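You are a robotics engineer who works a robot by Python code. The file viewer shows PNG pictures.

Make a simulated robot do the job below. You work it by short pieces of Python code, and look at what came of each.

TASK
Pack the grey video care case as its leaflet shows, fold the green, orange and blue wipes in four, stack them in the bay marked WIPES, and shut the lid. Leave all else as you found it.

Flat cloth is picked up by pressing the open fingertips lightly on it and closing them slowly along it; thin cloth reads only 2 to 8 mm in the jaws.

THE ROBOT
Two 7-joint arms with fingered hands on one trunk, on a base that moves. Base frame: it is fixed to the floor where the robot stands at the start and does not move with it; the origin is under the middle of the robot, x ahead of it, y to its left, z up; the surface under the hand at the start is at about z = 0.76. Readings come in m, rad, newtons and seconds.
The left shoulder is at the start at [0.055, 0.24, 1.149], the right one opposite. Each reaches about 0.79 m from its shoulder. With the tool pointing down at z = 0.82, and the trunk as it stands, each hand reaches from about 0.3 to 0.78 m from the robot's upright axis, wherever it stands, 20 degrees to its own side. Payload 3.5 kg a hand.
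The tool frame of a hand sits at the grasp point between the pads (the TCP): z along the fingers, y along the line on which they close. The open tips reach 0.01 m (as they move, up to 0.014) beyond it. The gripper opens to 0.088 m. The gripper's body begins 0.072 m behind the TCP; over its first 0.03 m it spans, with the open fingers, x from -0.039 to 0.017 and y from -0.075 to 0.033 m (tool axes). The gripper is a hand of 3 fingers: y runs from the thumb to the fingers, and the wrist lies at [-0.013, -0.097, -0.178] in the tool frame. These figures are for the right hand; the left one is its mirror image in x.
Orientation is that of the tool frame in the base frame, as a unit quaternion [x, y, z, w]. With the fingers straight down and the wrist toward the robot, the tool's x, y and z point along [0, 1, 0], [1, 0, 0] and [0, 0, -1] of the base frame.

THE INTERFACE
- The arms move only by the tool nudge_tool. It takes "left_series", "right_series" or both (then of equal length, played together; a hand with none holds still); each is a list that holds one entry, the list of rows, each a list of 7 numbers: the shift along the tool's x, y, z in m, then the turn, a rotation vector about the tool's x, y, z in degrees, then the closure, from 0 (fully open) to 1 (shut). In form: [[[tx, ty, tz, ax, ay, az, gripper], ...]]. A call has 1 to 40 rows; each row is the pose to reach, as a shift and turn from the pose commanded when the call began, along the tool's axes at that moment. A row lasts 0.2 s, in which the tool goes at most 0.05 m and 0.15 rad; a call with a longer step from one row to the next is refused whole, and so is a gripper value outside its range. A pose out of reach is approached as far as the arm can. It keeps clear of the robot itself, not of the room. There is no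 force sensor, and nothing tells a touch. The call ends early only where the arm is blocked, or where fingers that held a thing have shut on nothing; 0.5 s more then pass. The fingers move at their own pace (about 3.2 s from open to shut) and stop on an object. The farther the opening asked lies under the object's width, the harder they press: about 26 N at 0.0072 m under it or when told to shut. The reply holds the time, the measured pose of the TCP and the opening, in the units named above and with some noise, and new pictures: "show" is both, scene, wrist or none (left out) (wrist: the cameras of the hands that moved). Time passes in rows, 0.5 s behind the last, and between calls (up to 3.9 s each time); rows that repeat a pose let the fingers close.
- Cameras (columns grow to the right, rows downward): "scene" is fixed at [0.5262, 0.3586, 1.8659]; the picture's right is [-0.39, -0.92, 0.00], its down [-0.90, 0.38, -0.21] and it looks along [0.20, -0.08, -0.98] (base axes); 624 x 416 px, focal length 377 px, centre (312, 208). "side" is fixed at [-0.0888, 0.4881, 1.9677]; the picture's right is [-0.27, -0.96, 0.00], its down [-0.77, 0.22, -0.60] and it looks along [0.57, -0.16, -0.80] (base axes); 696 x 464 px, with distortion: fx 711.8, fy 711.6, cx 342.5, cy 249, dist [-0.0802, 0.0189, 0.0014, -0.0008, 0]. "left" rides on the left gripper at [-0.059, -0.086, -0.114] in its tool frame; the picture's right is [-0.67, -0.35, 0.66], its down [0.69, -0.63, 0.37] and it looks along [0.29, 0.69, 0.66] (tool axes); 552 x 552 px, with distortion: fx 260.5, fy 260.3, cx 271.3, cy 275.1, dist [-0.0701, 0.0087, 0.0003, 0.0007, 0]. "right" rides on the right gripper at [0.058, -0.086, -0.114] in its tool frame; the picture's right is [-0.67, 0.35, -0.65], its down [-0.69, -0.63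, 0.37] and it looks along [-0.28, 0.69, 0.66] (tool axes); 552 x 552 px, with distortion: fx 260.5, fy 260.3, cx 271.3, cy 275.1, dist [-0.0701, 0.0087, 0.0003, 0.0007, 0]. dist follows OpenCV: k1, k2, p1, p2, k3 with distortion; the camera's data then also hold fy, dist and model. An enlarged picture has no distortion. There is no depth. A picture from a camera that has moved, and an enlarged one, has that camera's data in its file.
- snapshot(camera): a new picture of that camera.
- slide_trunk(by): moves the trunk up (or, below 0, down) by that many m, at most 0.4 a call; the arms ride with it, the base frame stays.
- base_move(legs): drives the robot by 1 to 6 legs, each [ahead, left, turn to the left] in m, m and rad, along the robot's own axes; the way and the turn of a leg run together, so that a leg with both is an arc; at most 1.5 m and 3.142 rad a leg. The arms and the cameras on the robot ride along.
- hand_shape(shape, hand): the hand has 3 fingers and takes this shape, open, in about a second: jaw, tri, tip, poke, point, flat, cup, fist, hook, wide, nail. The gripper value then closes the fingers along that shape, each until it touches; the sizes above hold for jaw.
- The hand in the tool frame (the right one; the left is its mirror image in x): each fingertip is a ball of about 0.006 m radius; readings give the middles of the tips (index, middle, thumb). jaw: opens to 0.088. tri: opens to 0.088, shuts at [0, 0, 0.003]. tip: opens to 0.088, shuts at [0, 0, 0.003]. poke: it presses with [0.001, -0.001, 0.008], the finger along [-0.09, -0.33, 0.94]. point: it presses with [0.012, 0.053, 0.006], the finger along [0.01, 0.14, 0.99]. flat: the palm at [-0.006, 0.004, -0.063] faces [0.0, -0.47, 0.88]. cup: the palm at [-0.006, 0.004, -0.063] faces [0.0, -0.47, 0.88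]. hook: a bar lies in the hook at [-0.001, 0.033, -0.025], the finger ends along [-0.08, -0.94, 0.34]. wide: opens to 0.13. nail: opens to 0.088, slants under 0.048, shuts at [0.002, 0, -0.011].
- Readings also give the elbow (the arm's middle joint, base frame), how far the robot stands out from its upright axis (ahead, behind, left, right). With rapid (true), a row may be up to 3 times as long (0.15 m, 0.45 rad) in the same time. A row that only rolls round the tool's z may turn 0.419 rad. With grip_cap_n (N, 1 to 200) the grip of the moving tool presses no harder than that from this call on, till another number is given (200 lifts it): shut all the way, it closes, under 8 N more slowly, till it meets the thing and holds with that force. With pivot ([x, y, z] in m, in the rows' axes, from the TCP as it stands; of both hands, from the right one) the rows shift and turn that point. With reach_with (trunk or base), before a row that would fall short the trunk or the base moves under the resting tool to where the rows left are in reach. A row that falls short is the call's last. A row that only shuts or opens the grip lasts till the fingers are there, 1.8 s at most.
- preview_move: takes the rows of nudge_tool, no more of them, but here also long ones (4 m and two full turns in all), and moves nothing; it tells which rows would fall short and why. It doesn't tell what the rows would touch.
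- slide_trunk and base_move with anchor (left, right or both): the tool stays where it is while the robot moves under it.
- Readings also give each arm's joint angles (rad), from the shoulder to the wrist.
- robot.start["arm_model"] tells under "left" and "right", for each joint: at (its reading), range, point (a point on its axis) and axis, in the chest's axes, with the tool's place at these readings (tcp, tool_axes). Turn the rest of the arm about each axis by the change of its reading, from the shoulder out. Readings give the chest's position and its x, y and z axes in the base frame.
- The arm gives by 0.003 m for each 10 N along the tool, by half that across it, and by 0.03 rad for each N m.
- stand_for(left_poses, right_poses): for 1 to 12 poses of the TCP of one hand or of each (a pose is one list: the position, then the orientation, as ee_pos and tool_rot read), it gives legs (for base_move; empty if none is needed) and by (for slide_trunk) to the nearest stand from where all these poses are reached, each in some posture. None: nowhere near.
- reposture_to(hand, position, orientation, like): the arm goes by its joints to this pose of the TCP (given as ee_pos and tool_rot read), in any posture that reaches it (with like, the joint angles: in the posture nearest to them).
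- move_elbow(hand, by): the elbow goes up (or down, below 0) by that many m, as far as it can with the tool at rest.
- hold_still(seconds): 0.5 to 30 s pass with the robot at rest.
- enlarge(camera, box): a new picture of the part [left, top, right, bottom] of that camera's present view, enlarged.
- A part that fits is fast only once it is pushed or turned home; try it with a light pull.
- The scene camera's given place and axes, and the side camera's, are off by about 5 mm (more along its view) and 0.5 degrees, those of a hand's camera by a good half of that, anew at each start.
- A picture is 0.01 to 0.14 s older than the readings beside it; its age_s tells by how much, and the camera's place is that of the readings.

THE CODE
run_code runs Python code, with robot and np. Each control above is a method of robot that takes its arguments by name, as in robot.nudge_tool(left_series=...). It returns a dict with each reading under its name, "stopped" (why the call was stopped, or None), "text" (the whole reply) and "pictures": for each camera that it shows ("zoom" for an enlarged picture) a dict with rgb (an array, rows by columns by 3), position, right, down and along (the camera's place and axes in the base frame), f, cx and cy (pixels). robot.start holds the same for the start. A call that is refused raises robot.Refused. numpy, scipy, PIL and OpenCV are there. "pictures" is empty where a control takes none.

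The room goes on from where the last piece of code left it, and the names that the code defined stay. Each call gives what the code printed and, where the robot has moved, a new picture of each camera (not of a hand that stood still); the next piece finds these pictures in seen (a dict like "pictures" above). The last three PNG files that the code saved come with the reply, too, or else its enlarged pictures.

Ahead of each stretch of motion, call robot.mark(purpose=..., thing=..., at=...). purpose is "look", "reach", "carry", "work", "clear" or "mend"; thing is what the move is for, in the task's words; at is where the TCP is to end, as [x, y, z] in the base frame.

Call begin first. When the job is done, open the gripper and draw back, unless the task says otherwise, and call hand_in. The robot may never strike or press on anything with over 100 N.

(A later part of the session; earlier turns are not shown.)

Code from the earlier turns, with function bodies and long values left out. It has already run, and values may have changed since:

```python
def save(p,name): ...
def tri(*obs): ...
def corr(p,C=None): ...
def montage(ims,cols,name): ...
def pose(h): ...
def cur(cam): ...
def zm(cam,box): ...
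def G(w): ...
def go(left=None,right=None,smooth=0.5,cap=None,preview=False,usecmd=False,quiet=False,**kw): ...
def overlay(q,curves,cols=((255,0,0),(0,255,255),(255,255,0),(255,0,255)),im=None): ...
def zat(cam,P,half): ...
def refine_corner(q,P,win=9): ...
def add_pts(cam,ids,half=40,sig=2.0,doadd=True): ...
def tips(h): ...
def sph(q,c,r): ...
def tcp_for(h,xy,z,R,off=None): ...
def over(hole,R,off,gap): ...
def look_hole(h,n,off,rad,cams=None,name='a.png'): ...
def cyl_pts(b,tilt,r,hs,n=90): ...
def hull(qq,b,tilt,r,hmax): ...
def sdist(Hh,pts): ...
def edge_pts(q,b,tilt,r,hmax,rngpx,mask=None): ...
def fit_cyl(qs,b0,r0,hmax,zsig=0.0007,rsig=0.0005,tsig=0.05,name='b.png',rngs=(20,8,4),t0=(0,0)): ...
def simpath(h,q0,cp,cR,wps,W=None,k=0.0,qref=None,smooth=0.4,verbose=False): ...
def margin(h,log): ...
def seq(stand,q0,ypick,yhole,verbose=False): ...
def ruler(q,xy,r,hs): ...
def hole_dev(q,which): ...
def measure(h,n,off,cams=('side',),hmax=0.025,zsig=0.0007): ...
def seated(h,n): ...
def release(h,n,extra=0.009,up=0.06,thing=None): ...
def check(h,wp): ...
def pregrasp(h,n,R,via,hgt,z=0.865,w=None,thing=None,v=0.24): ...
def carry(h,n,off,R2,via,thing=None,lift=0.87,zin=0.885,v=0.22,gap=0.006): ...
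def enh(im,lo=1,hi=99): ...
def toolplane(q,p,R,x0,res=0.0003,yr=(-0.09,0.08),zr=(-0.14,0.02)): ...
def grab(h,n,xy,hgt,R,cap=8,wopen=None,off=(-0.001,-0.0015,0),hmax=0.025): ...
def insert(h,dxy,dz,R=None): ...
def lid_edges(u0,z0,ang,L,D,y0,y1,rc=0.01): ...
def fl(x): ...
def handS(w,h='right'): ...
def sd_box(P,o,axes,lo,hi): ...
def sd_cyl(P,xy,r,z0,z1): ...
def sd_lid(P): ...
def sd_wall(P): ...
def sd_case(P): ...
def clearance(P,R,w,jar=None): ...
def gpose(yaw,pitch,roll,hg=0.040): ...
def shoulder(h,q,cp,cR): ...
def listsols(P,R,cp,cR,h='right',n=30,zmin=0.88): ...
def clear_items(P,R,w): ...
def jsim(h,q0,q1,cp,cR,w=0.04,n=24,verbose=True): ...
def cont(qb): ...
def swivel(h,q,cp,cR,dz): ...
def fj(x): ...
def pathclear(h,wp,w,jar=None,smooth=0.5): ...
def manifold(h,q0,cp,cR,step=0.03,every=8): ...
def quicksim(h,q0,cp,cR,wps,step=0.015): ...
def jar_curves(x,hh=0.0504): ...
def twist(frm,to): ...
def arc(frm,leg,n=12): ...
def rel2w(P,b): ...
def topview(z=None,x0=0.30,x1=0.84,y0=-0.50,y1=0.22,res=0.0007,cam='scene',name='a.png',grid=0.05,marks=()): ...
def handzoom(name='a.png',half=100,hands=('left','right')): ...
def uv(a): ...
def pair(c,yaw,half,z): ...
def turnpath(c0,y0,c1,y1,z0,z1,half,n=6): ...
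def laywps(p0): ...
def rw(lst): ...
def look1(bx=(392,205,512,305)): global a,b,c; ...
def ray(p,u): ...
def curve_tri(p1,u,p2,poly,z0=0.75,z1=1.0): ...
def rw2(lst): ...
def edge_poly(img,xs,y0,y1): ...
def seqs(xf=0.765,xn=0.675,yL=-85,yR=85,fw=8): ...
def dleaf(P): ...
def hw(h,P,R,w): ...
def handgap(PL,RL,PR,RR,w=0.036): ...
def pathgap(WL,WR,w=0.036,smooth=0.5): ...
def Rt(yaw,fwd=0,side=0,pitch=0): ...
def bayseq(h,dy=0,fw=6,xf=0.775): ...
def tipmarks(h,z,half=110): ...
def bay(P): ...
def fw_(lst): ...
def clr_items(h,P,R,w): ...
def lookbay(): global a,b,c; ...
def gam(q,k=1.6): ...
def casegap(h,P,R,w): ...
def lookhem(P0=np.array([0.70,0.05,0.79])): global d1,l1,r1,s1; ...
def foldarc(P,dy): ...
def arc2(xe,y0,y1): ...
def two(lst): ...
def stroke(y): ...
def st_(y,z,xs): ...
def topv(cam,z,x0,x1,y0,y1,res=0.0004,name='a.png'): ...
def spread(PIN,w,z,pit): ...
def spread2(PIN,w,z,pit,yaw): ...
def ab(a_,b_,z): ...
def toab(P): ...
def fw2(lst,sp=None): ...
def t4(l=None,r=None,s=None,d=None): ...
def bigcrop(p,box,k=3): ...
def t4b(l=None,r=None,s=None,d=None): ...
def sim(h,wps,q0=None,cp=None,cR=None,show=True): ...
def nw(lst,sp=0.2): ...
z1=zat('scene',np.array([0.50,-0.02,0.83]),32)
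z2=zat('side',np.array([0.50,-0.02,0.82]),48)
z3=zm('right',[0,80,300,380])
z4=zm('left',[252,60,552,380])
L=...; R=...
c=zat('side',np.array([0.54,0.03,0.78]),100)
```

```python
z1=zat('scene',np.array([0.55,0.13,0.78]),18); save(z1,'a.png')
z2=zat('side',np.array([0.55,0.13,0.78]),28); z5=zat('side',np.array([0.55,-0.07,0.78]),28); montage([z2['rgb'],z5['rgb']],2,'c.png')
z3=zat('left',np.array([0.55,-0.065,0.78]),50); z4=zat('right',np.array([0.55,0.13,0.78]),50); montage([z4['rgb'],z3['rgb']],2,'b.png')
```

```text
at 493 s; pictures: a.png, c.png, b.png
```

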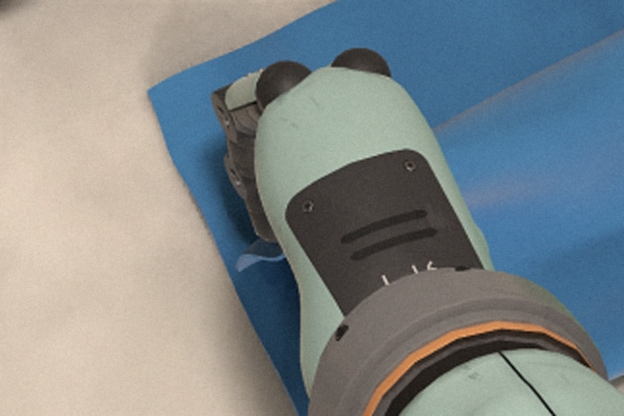

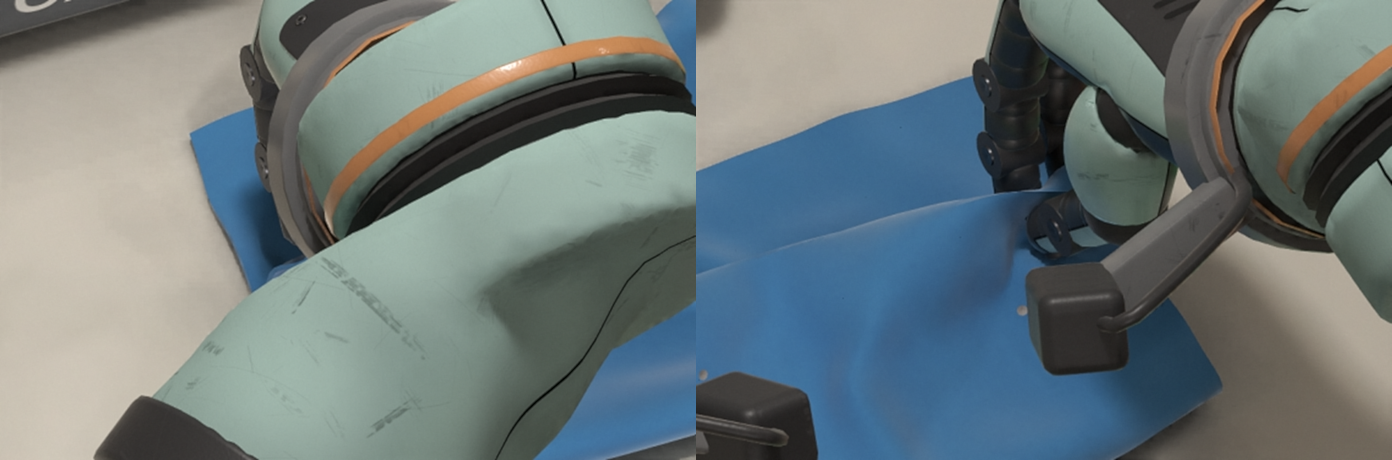

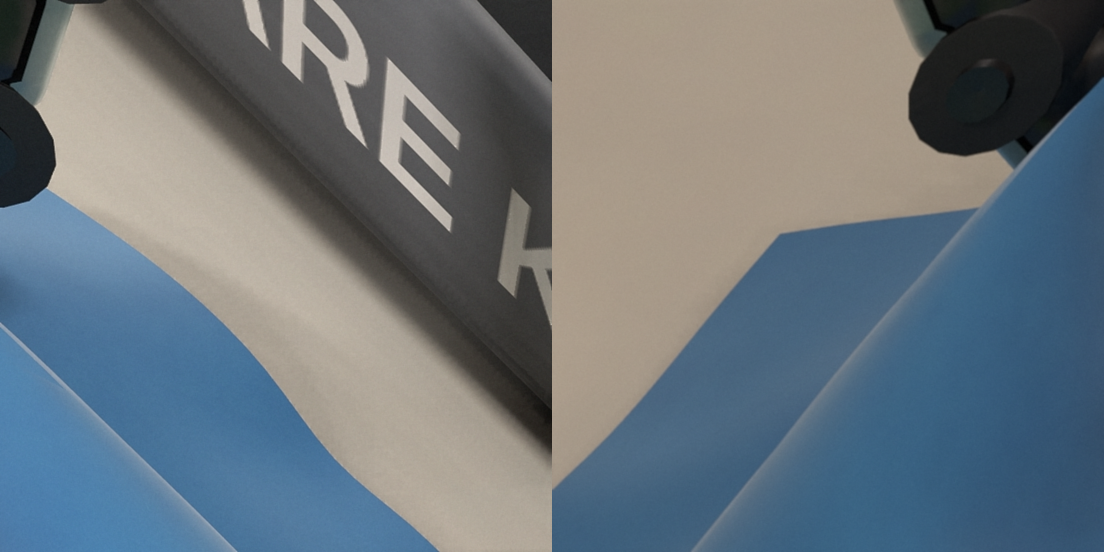

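```python
robot.mark(purpose='work',thing='blue wipe',at=[0.565,-0.07,0.771])
Rn=Rt(-2,0,pitch=0.3)
def rp(y,w,x0):
    return [(np.array([x0+0.002,y,0.777]),Rn,None,('t',0.6)),(np.array([x0,y,0.7705]),Rn,None,('t',0.5)),(np.array([x0,y,0.7705]),Rn,G(0.002),('t',0.2)),
            (np.array([x0+w/2+0.003,y-0.001,0.7715]),Rn,G(w),('t',2.4)),(np.array([x0+w/2+0.003,y-0.001,0.7715]),Rn,G(w),('t',0.3))]
L=rp(0.1315,0.040,0.537); R=rp(-0.069,0.048,0.538)
r=go(left=L,right=R,usecmd=True)
for h in ('left','right'): print(h,np.round(tips(h),4).tolist())
c=zat('side',np.array([0.54,0.03,0.78]),100); save(c,'c.png')
topview(0.765,0.40,0.68,-0.16,0.22,0.0005,'scene','a.png',0.02)
handzoom('b.png',half=170)
```

```text
t=497.7 stopped=None
 left [0.5588, 0.1302, 0.7721] yaw -2.1 z [ 0.003 -0.003 -1.   ] w 0.0394 q [0.92, 0.663, -0.634, 1.801, 0.986, -1.735, 1.398] el [0.275, 0.358, 0.885]
 right [0.5641, -0.0697, 0.7722] yaw -2.1 z [ 0.006 -0.003 -1.   ] w 0.0472 q [1.157, 0.552, -0.913, 1.669, 1.009, -1.806, 1.74] el [0.328, -0.33, 0.918]
 base [-0.026, -0.0135, 0.003] chest [0.0202, -0.0142, 1.0672]
left [[0.5836, 0.1239, 0.7692], [0.5853, 0.1379, 0.7684], [0.5314, 0.1306, 0.7698]]
right [[0.593, -0.0662, 0.7681], [0.5931, -0.0811, 0.7688], [0.5335, -0.0689, 0.7706]]
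at 498 s; pictures: scene, right, left, side, c.png, a.png, b.png
```

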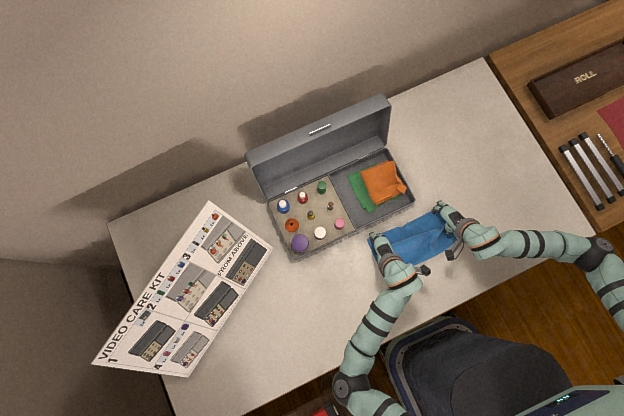

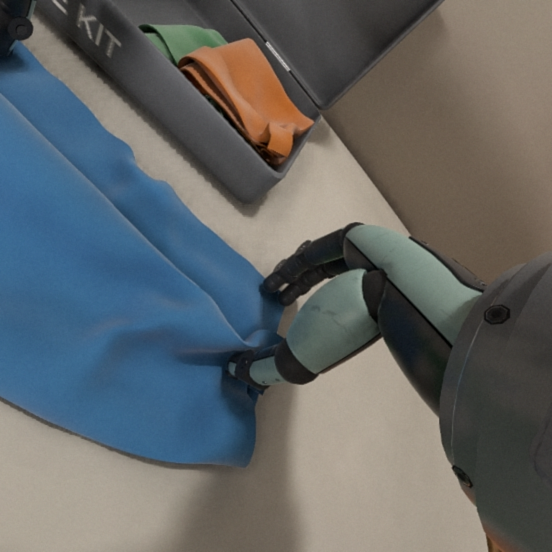

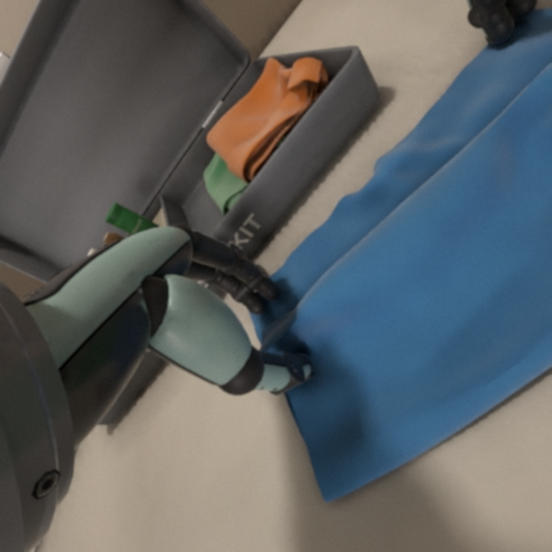

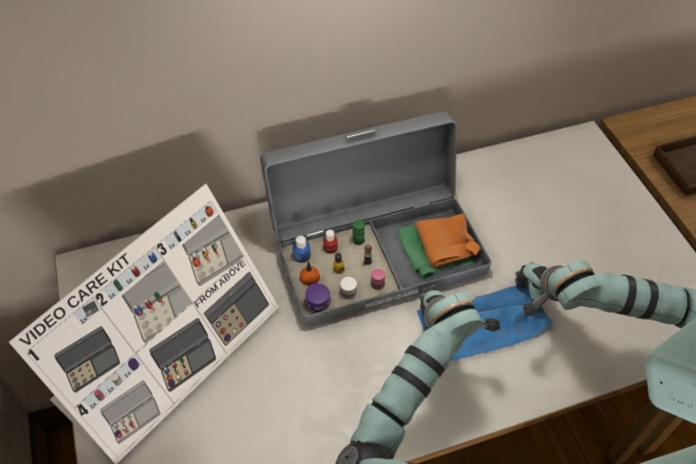

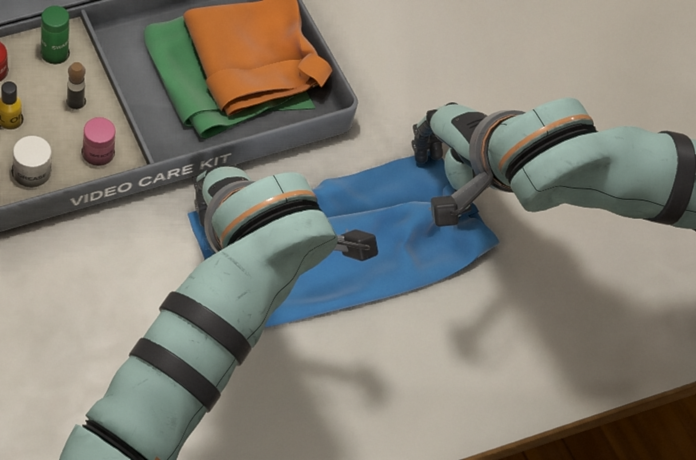

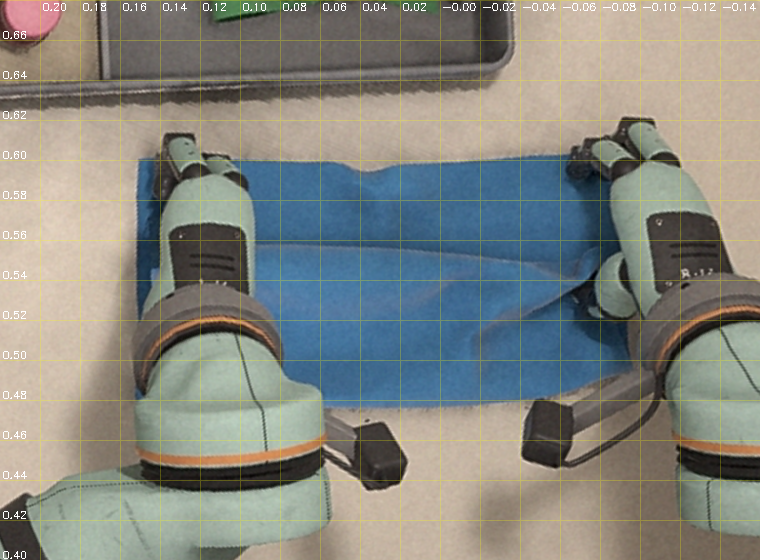

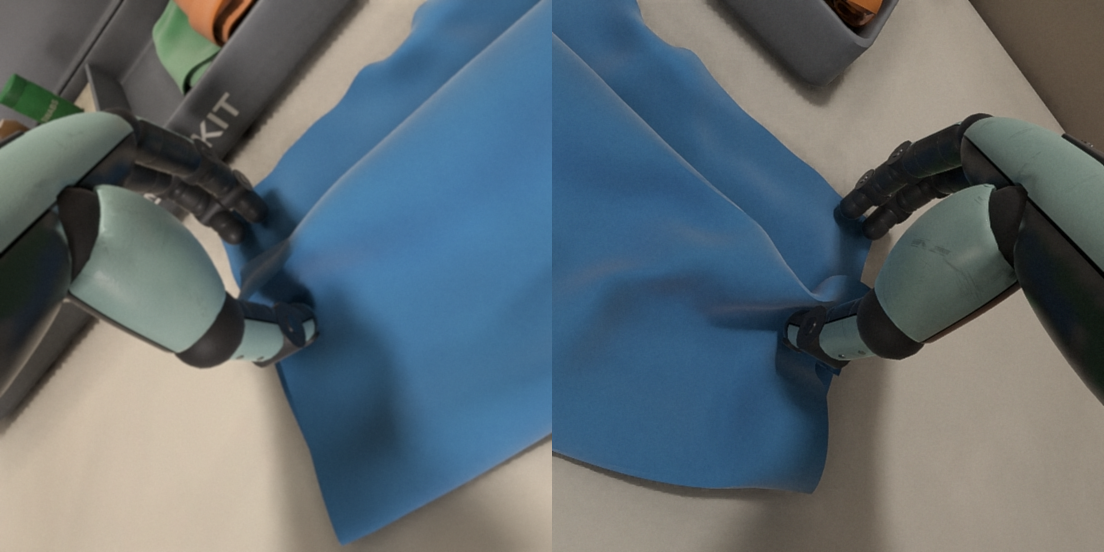

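```python
robot.mark(purpose='clear',thing='blue wipe',at=[0.53,-0.085,0.82])
pL,RL=pose('left'); pR,RR=pose('right')
L=[(pL+[0,0,0.022],Rn,None,('t',0.6)),(np.array([0.52,0.135,0.825]),Rn,None,('t',0.8))]
R=[(pR+[0,0,0.022],Rn,None,('t',0.6)),(np.array([0.525,-0.08,0.825]),Rn,None,('t',0.8))]
r=go(left=L,right=R,usecmd=True)
topview(0.765,0.40,0.68,-0.16,0.22,0.0005,'scene','a.png',0.02)
z3=zat('left',np.array([0.54,0.12,0.77]),110); z4=zat('right',np.array([0.54,-0.06,0.77]),110); montage([z3['rgb'],z4['rgb']],2,'b.png')
c=zat('side',np.array([0.54,0.03,0.78]),90); save(c,'c.png')
```

```text
t=500.0 stopped=None
 left [0.5189, 0.1345, 0.8257] yaw -2.1 z [ 0.006 -0.003 -1.   ] w 0.0394 q [0.925, 0.73, -0.572, 2.028, 1.189, -1.998, 1.581] el [0.274, 0.376, 0.898]
 right [0.5244, -0.0802, 0.825] yaw -2.1 z [ 0.006 -0.003 -1.   ] w 0.0472 q [1.162, 0.62, -0.843, 1.909, 1.216, -2.089, 1.92] el [0.328, -0.349, 0.929]
 base [-0.026, -0.0135, 0.003] chest [0.02, -0.0143, 1.0673]
at 500 s; pictures: scene, right, left, side, a.png, b.png, c.png
```

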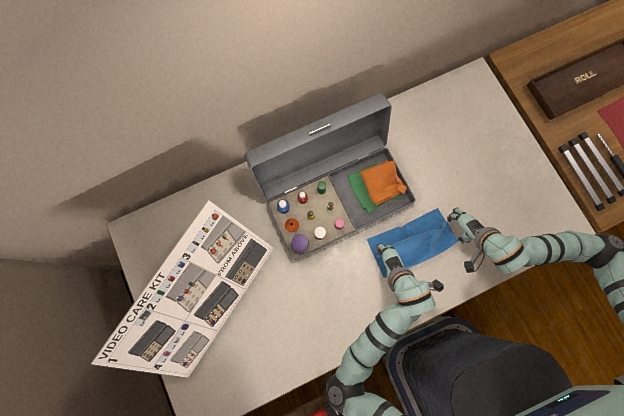

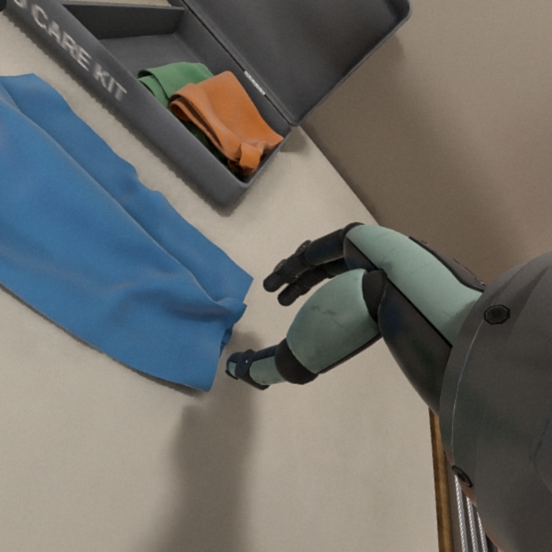

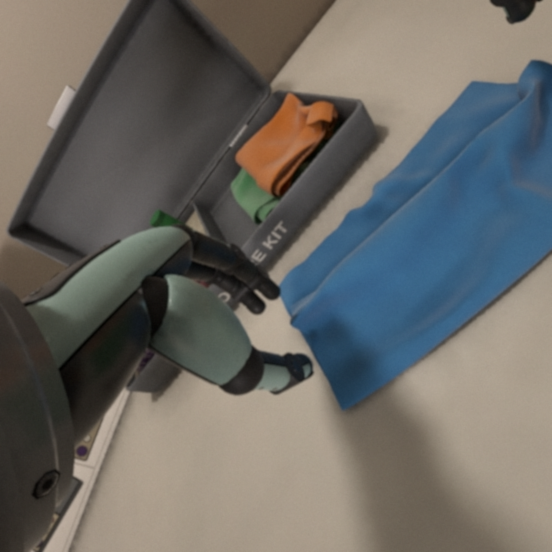

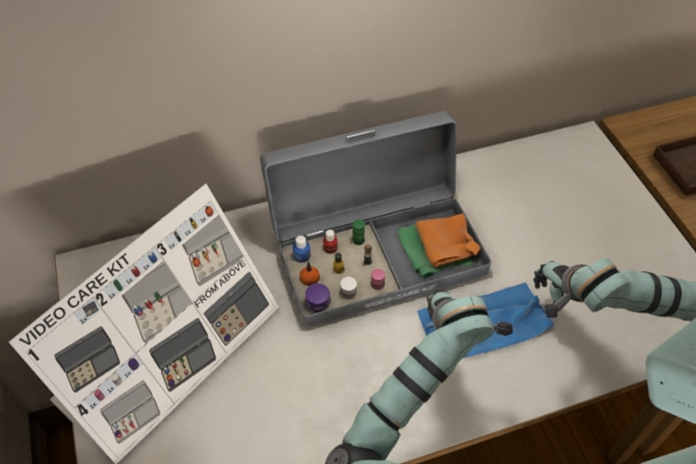

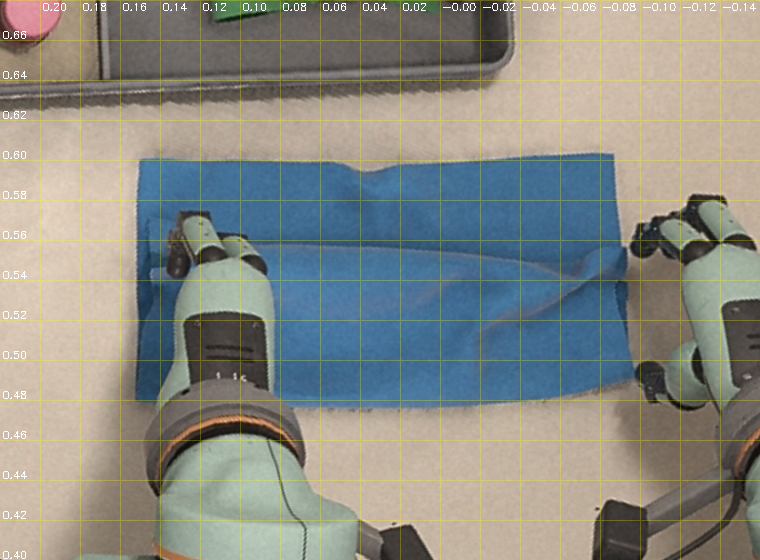

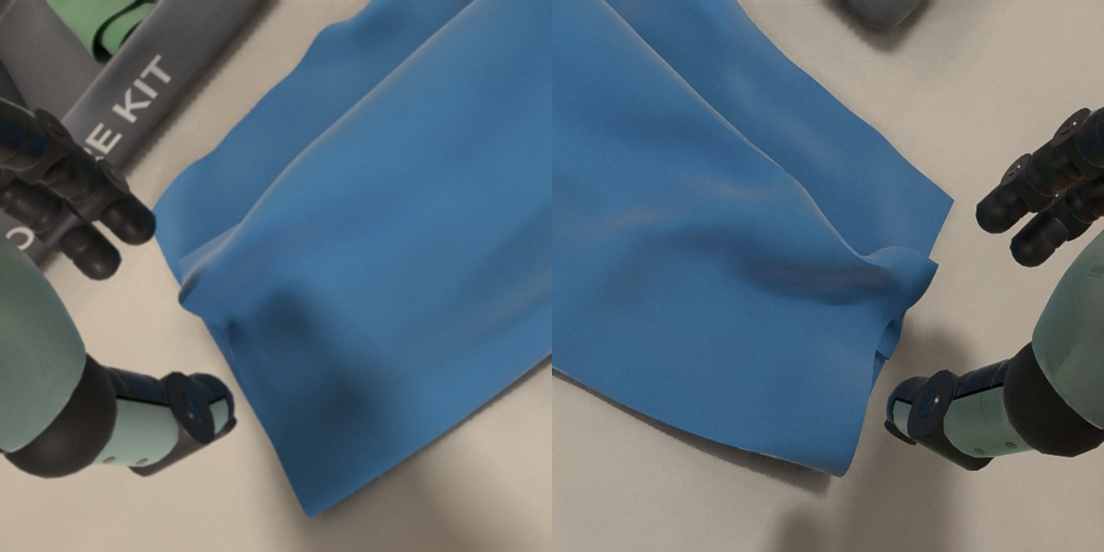

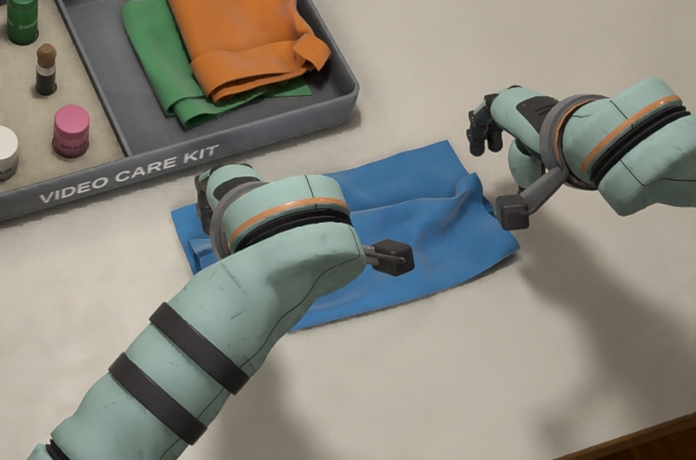

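```python
zl=zat('left',np.array([0.545,0.14,0.77]),50); zr=zat('right',np.array([0.545,-0.075,0.77]),50)
zl2=zat('left',np.array([0.545,-0.075,0.77]),40)
zs=zat('scene',np.array([0.545,-0.07,0.77]),16); zs2=zat('scene',np.array([0.545,0.135,0.77]),16)
zd=zat('side',np.array([0.545,-0.07,0.77]),26); zd2=zat('side',np.array([0.545,0.135,0.77]),26)
montage([zl['rgb'],zr['rgb']],2,'a.png'); montage([zs2['rgb'],zs['rgb']],2,'b.png'); montage([zd2['rgb'],zd['rgb']],2,'c.png')
```

```text
at 500 s; pictures: a.png, b.png, c.png
```

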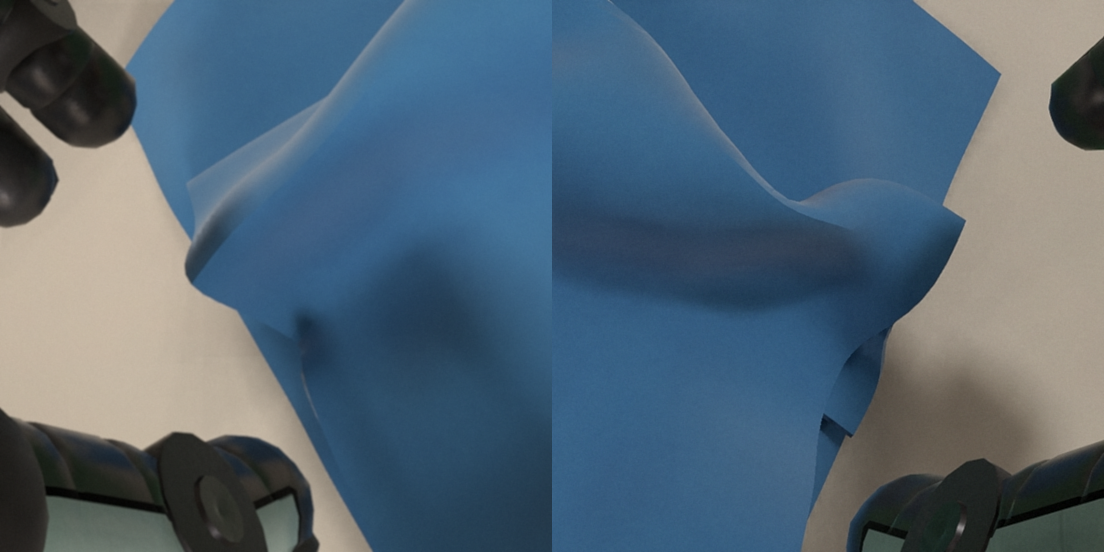

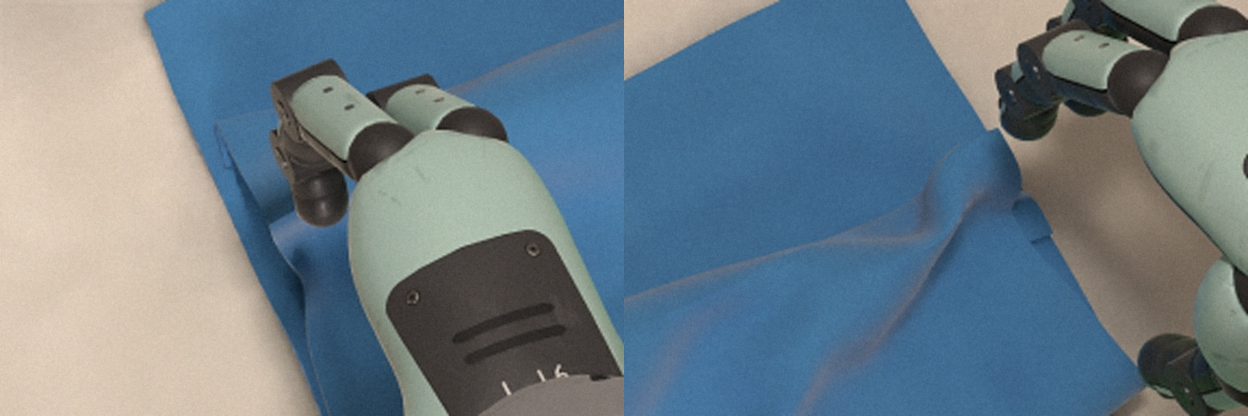

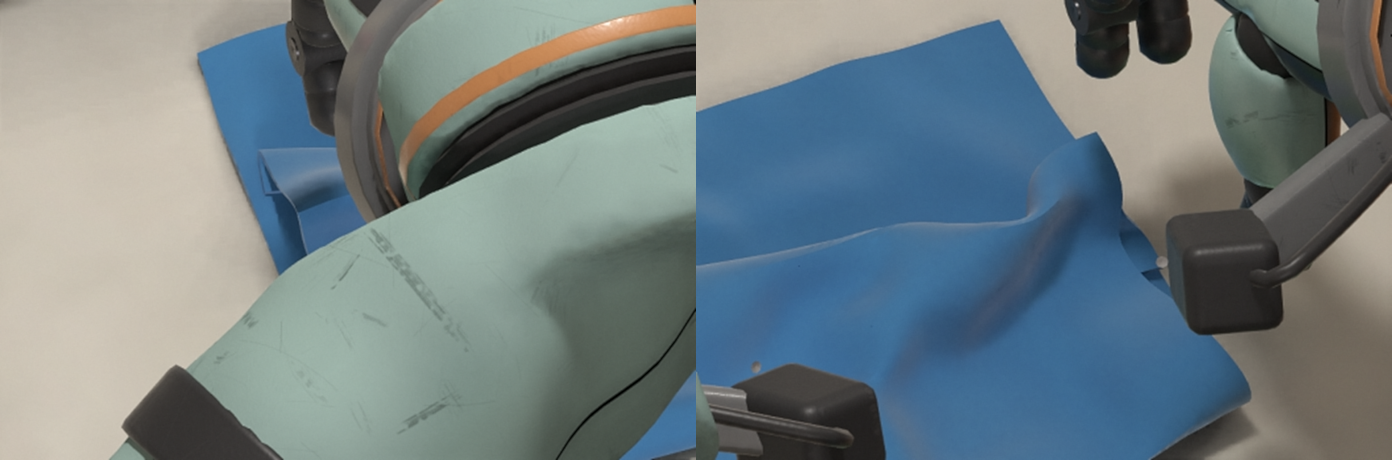

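```python
def T(*o):
    P,e=tri(*[(corr(p),u) for p,u in o]); return P.round(4),e
print('R tube front top',T((zr,(413,220)),(zs,(373,129)),(zd,(401,132))))
print('R tube back',T((zr,(385,285)),(zs,(397,180)),(zd,(425,185))))
print('R corner',T((zr,(300,437)),(zs,(429,236)),(zd,(466,266))))
print('R dent',T((zr,(245,203)),(zs,(292,196)),(zd,(333,216))))
print('R fold',T((cur('right'),(209,391)),(zd,(553,398))))
print('L ridge top',T((zl,(189,278)),(zs2,(270,227)),(zd2,(297,211))))
print('L front fold',T((zl,(188,184)),(zs2,(217,124)),(zd2,(259,150))))
print('L dent',T((zl,(298,338)),(zs2,(303,312))))
print('L corner',T((zs2,(226,168)),(zd2,(265,194))))
```

```text
R tube front top (array([ 0.5555, -0.0835,  0.7876]), [0.0012, 0.0004, 0.0009])
R tube back (array([ 0.5428, -0.0836,  0.787 ]), [0.0007, 0.0002, 0.0008])
R corner (array([ 0.5289, -0.092 ,  0.7678]), [0.0012, 0.0004, 0.0009])
R dent (array([ 0.5486, -0.0659,  0.7724]), [0.0016, 0.0006, 0.0016])
R fold (array([ 0.4953, -0.0978,  0.7631]), [0.0005, 0.0005])
L ridge top (array([0.5454, 0.1473, 0.7822]), [0.0007, 0.0008, 0.0005])
L front fold (array([0.5708, 0.1458, 0.7664]), [0.0003, 0.0003, 0.0005])
L dent (array([0.5282, 0.1437, 0.774 ]), [0.0048, 0.0048])
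L corner (array([0.5608, 0.1481, 0.7655]), [0.0001, 0.0001])
at 500 s; pictures: none, as the robot has not moved
```

```python
robot.mark(purpose='mend',thing='blue wipe',at=[0.549,-0.076,0.779])
Rn=Rt(-2,0,pitch=0.5)
PL=np.array([0.546,0.137,0.7755]); PR=np.array([0.549,-0.0755,0.778])
def pk(P,w):
    return [(P+[0,0,0.022],Rn,G(w),('t',0.9)),(P,Rn,None,('t',0.7)),(P,Rn,None,('t',0.2)),(P,Rn,1.0,('t',1.5)),(P,Rn,1.0,('t',0.6))]
r=go(left=pk(PL,0.032),right=pk(PR,0.032),usecmd=True)
for h in ('left','right'): print(h,np.round(tips(h),4).tolist())
handzoom('b.png',half=90)
```

```text
t=505.9 stopped=None
 left [0.5452, 0.1368, 0.7762] yaw -2.1 z [ 0.013  0.001 -1.   ] w 0.0035 q [0.883, 0.688, -0.618, 1.874, 0.993, -1.772, 1.424] el [0.266, 0.367, 0.883]
 right [0.5479, -0.0755, 0.7785] yaw -1.9 z [ 0.006 -0.003 -1.   ] w 0.0043 q [1.126, 0.574, -0.892, 1.758, 1.035, -1.88, 1.784] el [0.322, -0.34, 0.913]
 base [-0.026, -0.0135, 0.003] chest [0.0201, -0.0142, 1.0672]
left [[0.551, 0.1307, 0.773], [0.5524, 0.1455, 0.7741], [0.5445, 0.1377, 0.7766]]
right [[0.5549, -0.0706, 0.7759], [0.5542, -0.0848, 0.7763], [0.5466, -0.077, 0.7785]]
at 506 s; pictures: scene, right, left, side, b.png
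```

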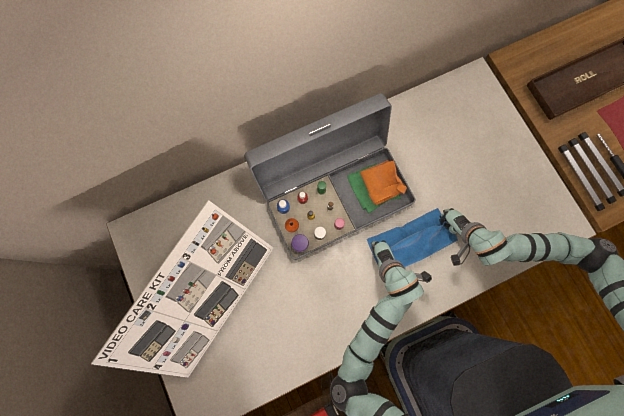

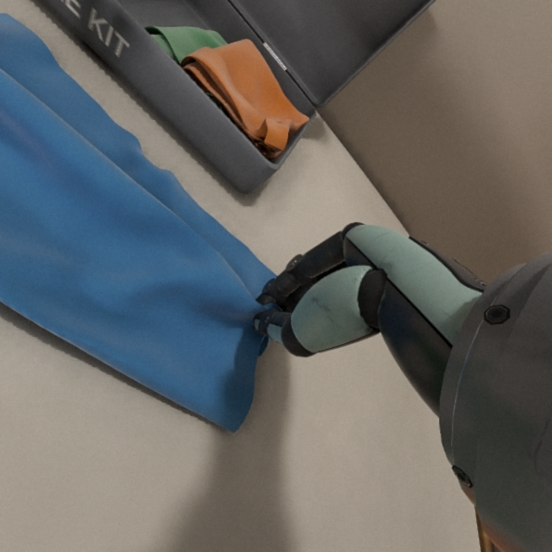

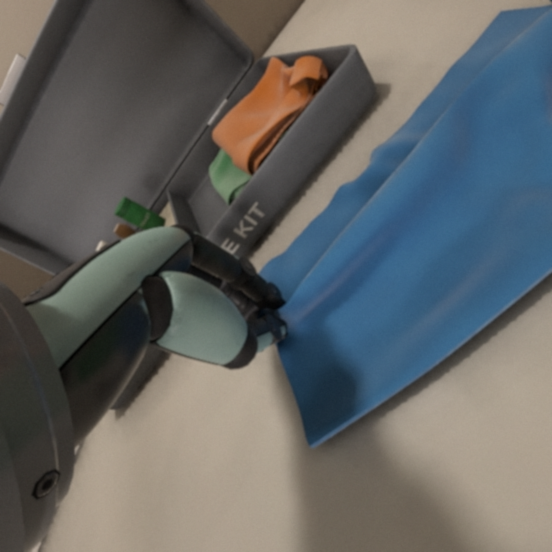

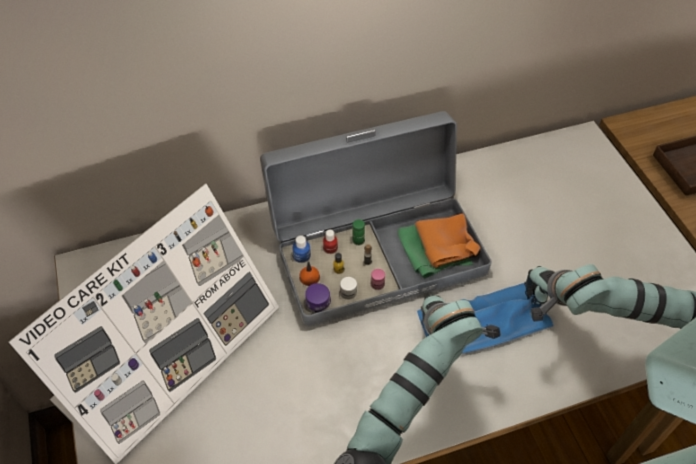

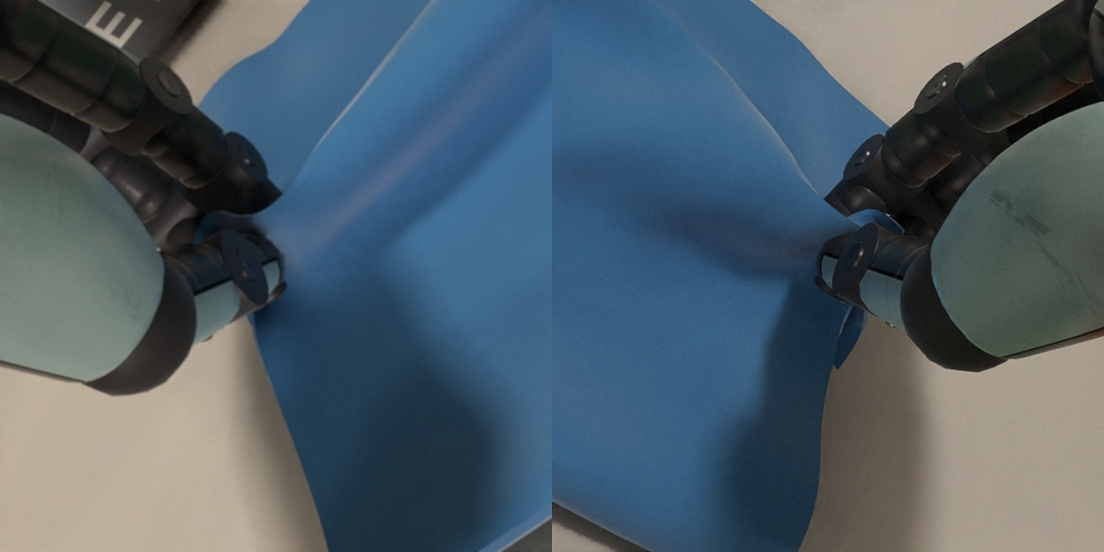

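```python
robot.mark(purpose='mend',thing='blue wipe',at=[0.485,-0.076,0.786])
def two(lst,yl=0.137,yr=-0.0755,pt=0.5):
    L=[];R=[]
    for x,z,t,*e in lst:
        p_=e[0] if e else pt; dy=e[1] if len(e)>1 else 0
        L.append((np.array([x,yl+dy,z]),Rt(-2,0,pitch=p_),None,('t',t))); R.append((np.array([x+0.003,yr+dy,z+0.001]),Rt(-2,0,pitch=p_),None,('t',t)))
    return L,R
L,R=two([(0.535,0.783,0.5),(0.51,0.786,0.6),(0.483,0.786,0.7)])
check('left',L); check('right',R)
r=go(left=L,right=R,usecmd=True)
topview(0.765,0.40,0.68,-0.16,0.22,0.0005,'scene','a.png',0.02)
c=zat('side',np.array([0.52,0.03,0.78]),90); save(c,'c.png')
handzoom('b.png',half=150)
```

```text
sim [ 0.78  0.73 -0.61  2.12  1.05 -1.94  1.59] err 0.0 (0.4, 4) elbow zmin 0.873
sim [ 1.05  0.6  -0.9   2.    1.11 -2.1   1.99] err 0.0 (0.52, 4) elbow zmin 0.898
t=508.7 stopped=None
 left [0.4822, 0.1365, 0.786] yaw -2.1 z [ 0.013  0.001 -1.   ] w 0.0031 q [0.784, 0.731, -0.607, 2.136, 1.056, -1.965, 1.602] el [0.241, 0.385, 0.871]
 right [0.4854, -0.0756, 0.7869] yaw -2.1 z [ 0.006 -0.003 -1.   ] w 0.0043 q [1.063, 0.606, -0.908, 2.011, 1.133, -2.121, 2.011] el [0.309, -0.354, 0.901]
 base [-0.026, -0.0135, 0.003] chest [0.0199, -0.0141, 1.0665]
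at 509 s; pictures: scene, right, left, side, a.png, c.png, b.png
```

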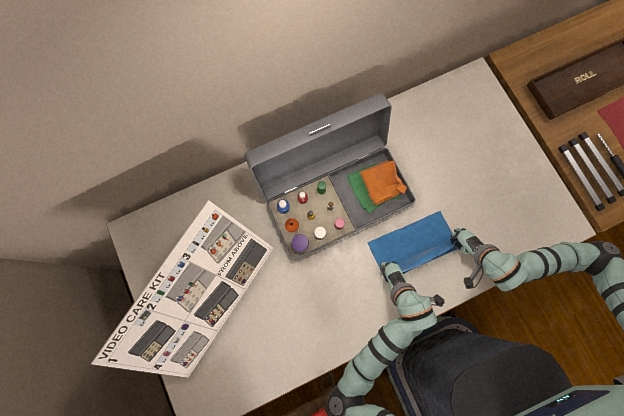

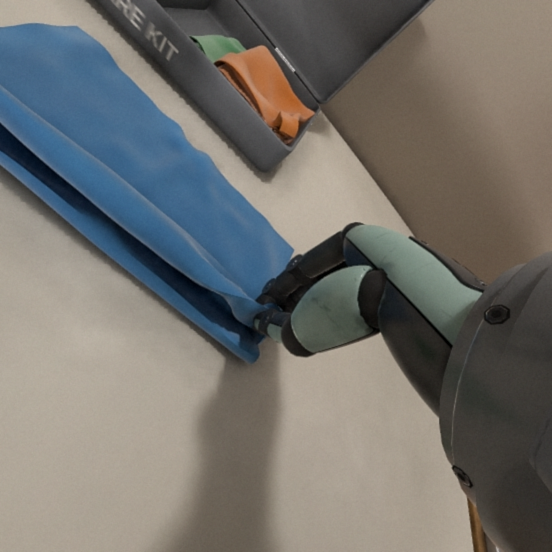

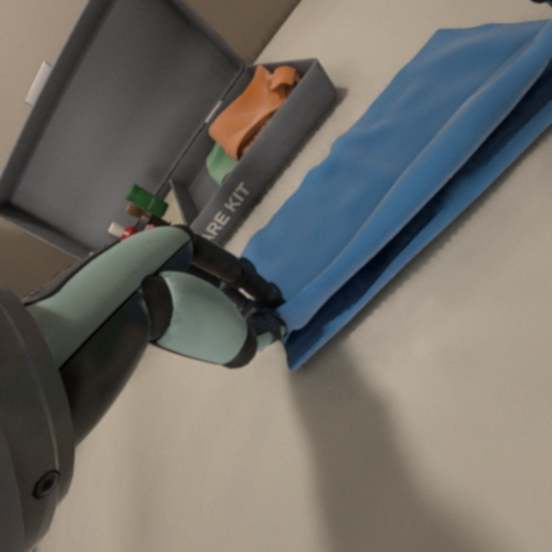

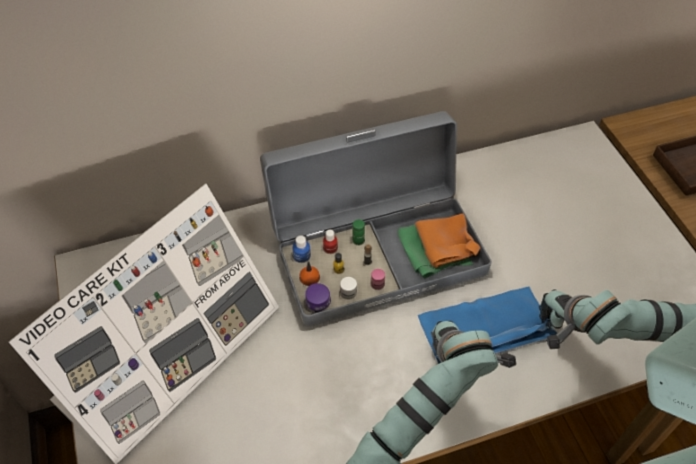

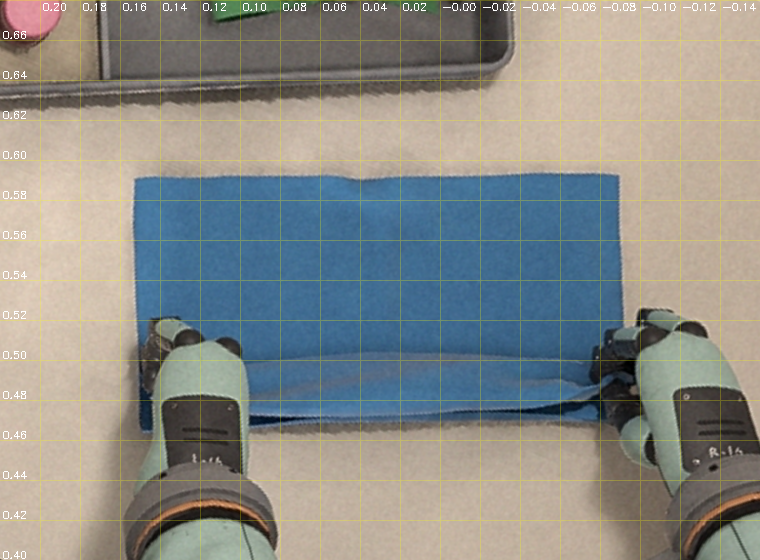

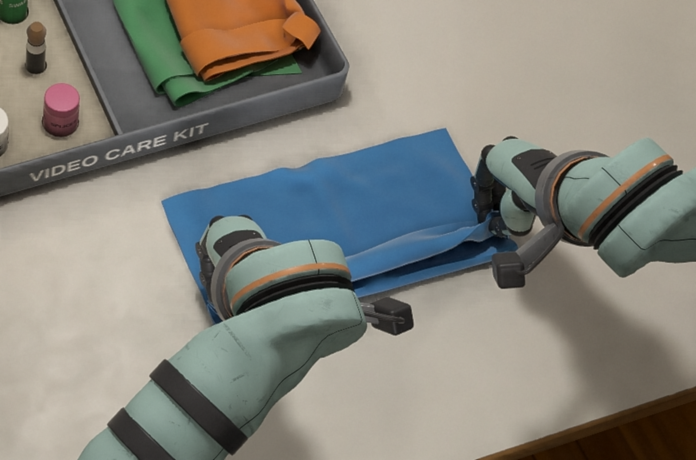

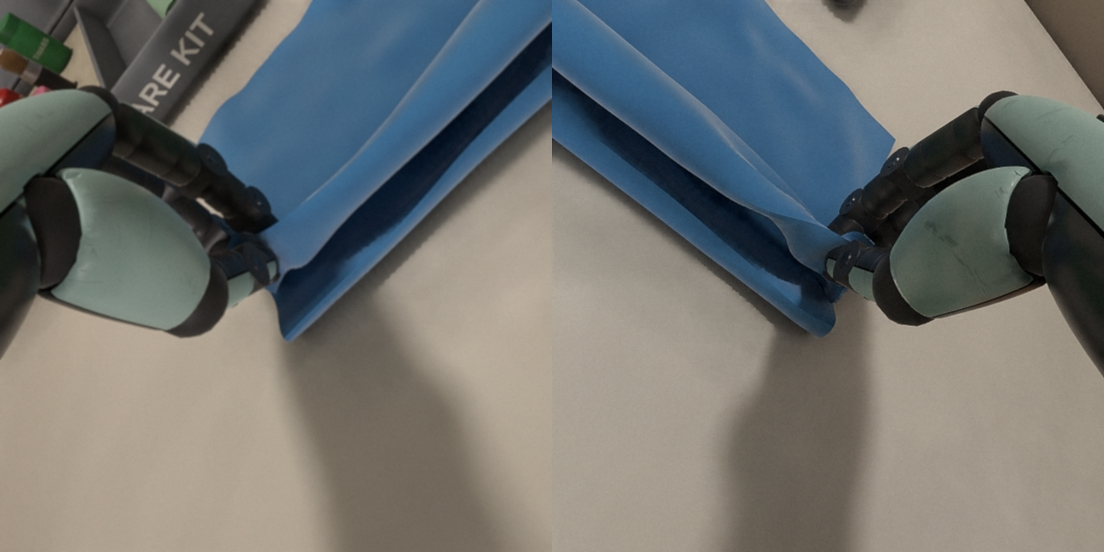

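```python
z1=zat('scene',np.array([0.495,0.02,0.78]),32); save(z1,'a.png')
zs2=zat('scene',np.array([0.495,0.135,0.775]),16); zd2=zat('side',np.array([0.495,-0.06,0.775]),30)
save(zs2,'b.png'); save(zd2,'c.png')
```

```text
at 509 s; pictures: a.png, b.png, c.png
```

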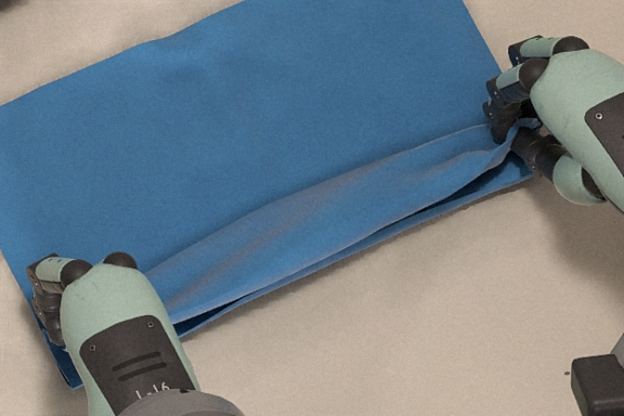

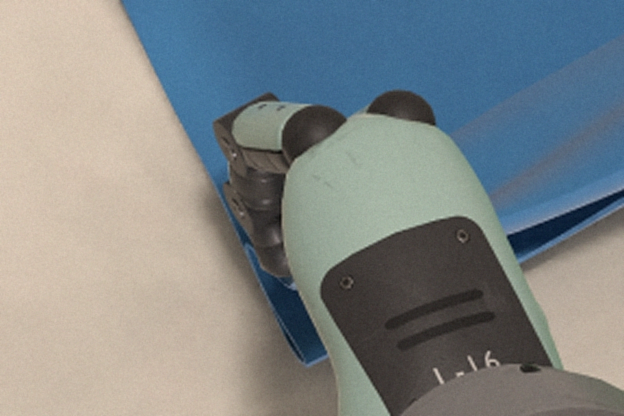

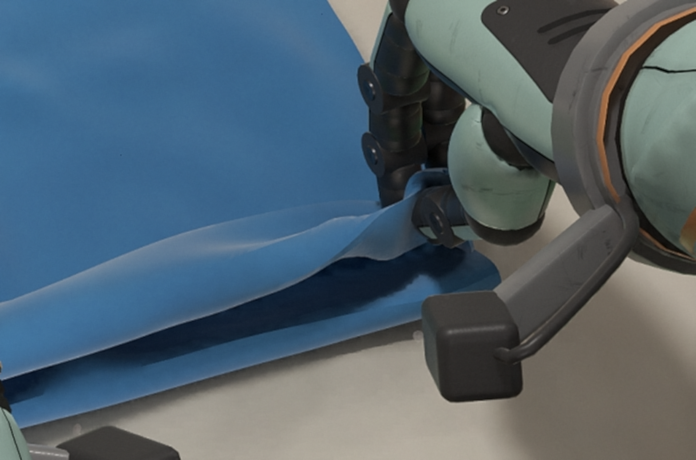

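```python
robot.mark(purpose='mend',thing='blue wipe',at=[0.485,-0.076,0.842])
L,R=two([(0.482,0.812,0.6),(0.482,0.842,0.7)])
r=go(left=L,right=R,usecmd=True)
z1=zat('scene',np.array([0.49,0.02,0.81]),40); save(z1,'a.png')
zs2=zat('scene',np.array([0.485,0.14,0.81]),16); save(zs2,'b.png')
c=zat('side',np.array([0.5,0.03,0.80]),80); save(c,'c.png')
```

```text
t=510.8 stopped=None
 left [0.4813, 0.137, 0.8424] yaw -1.9 z [ 0.013  0.001 -1.   ] w 0.0031 q [0.894, 0.759, -0.546, 2.196, 1.297, -2.168, 1.733] el [0.266, 0.385, 0.897]
 right [0.4838, -0.0748, 0.8433] yaw -1.9 z [ 0.003 -0.003 -1.   ] w 0.0043 q [1.162, 0.618, -0.838, 2.066, 1.374, -2.318, 2.135] el [0.328, -0.349, 0.928]
 base [-0.026, -0.0135, 0.003] chest [0.0201, -0.0141, 1.0665]
at 511 s; pictures: scene, right, left, side, a.png, b.png, c.png
```

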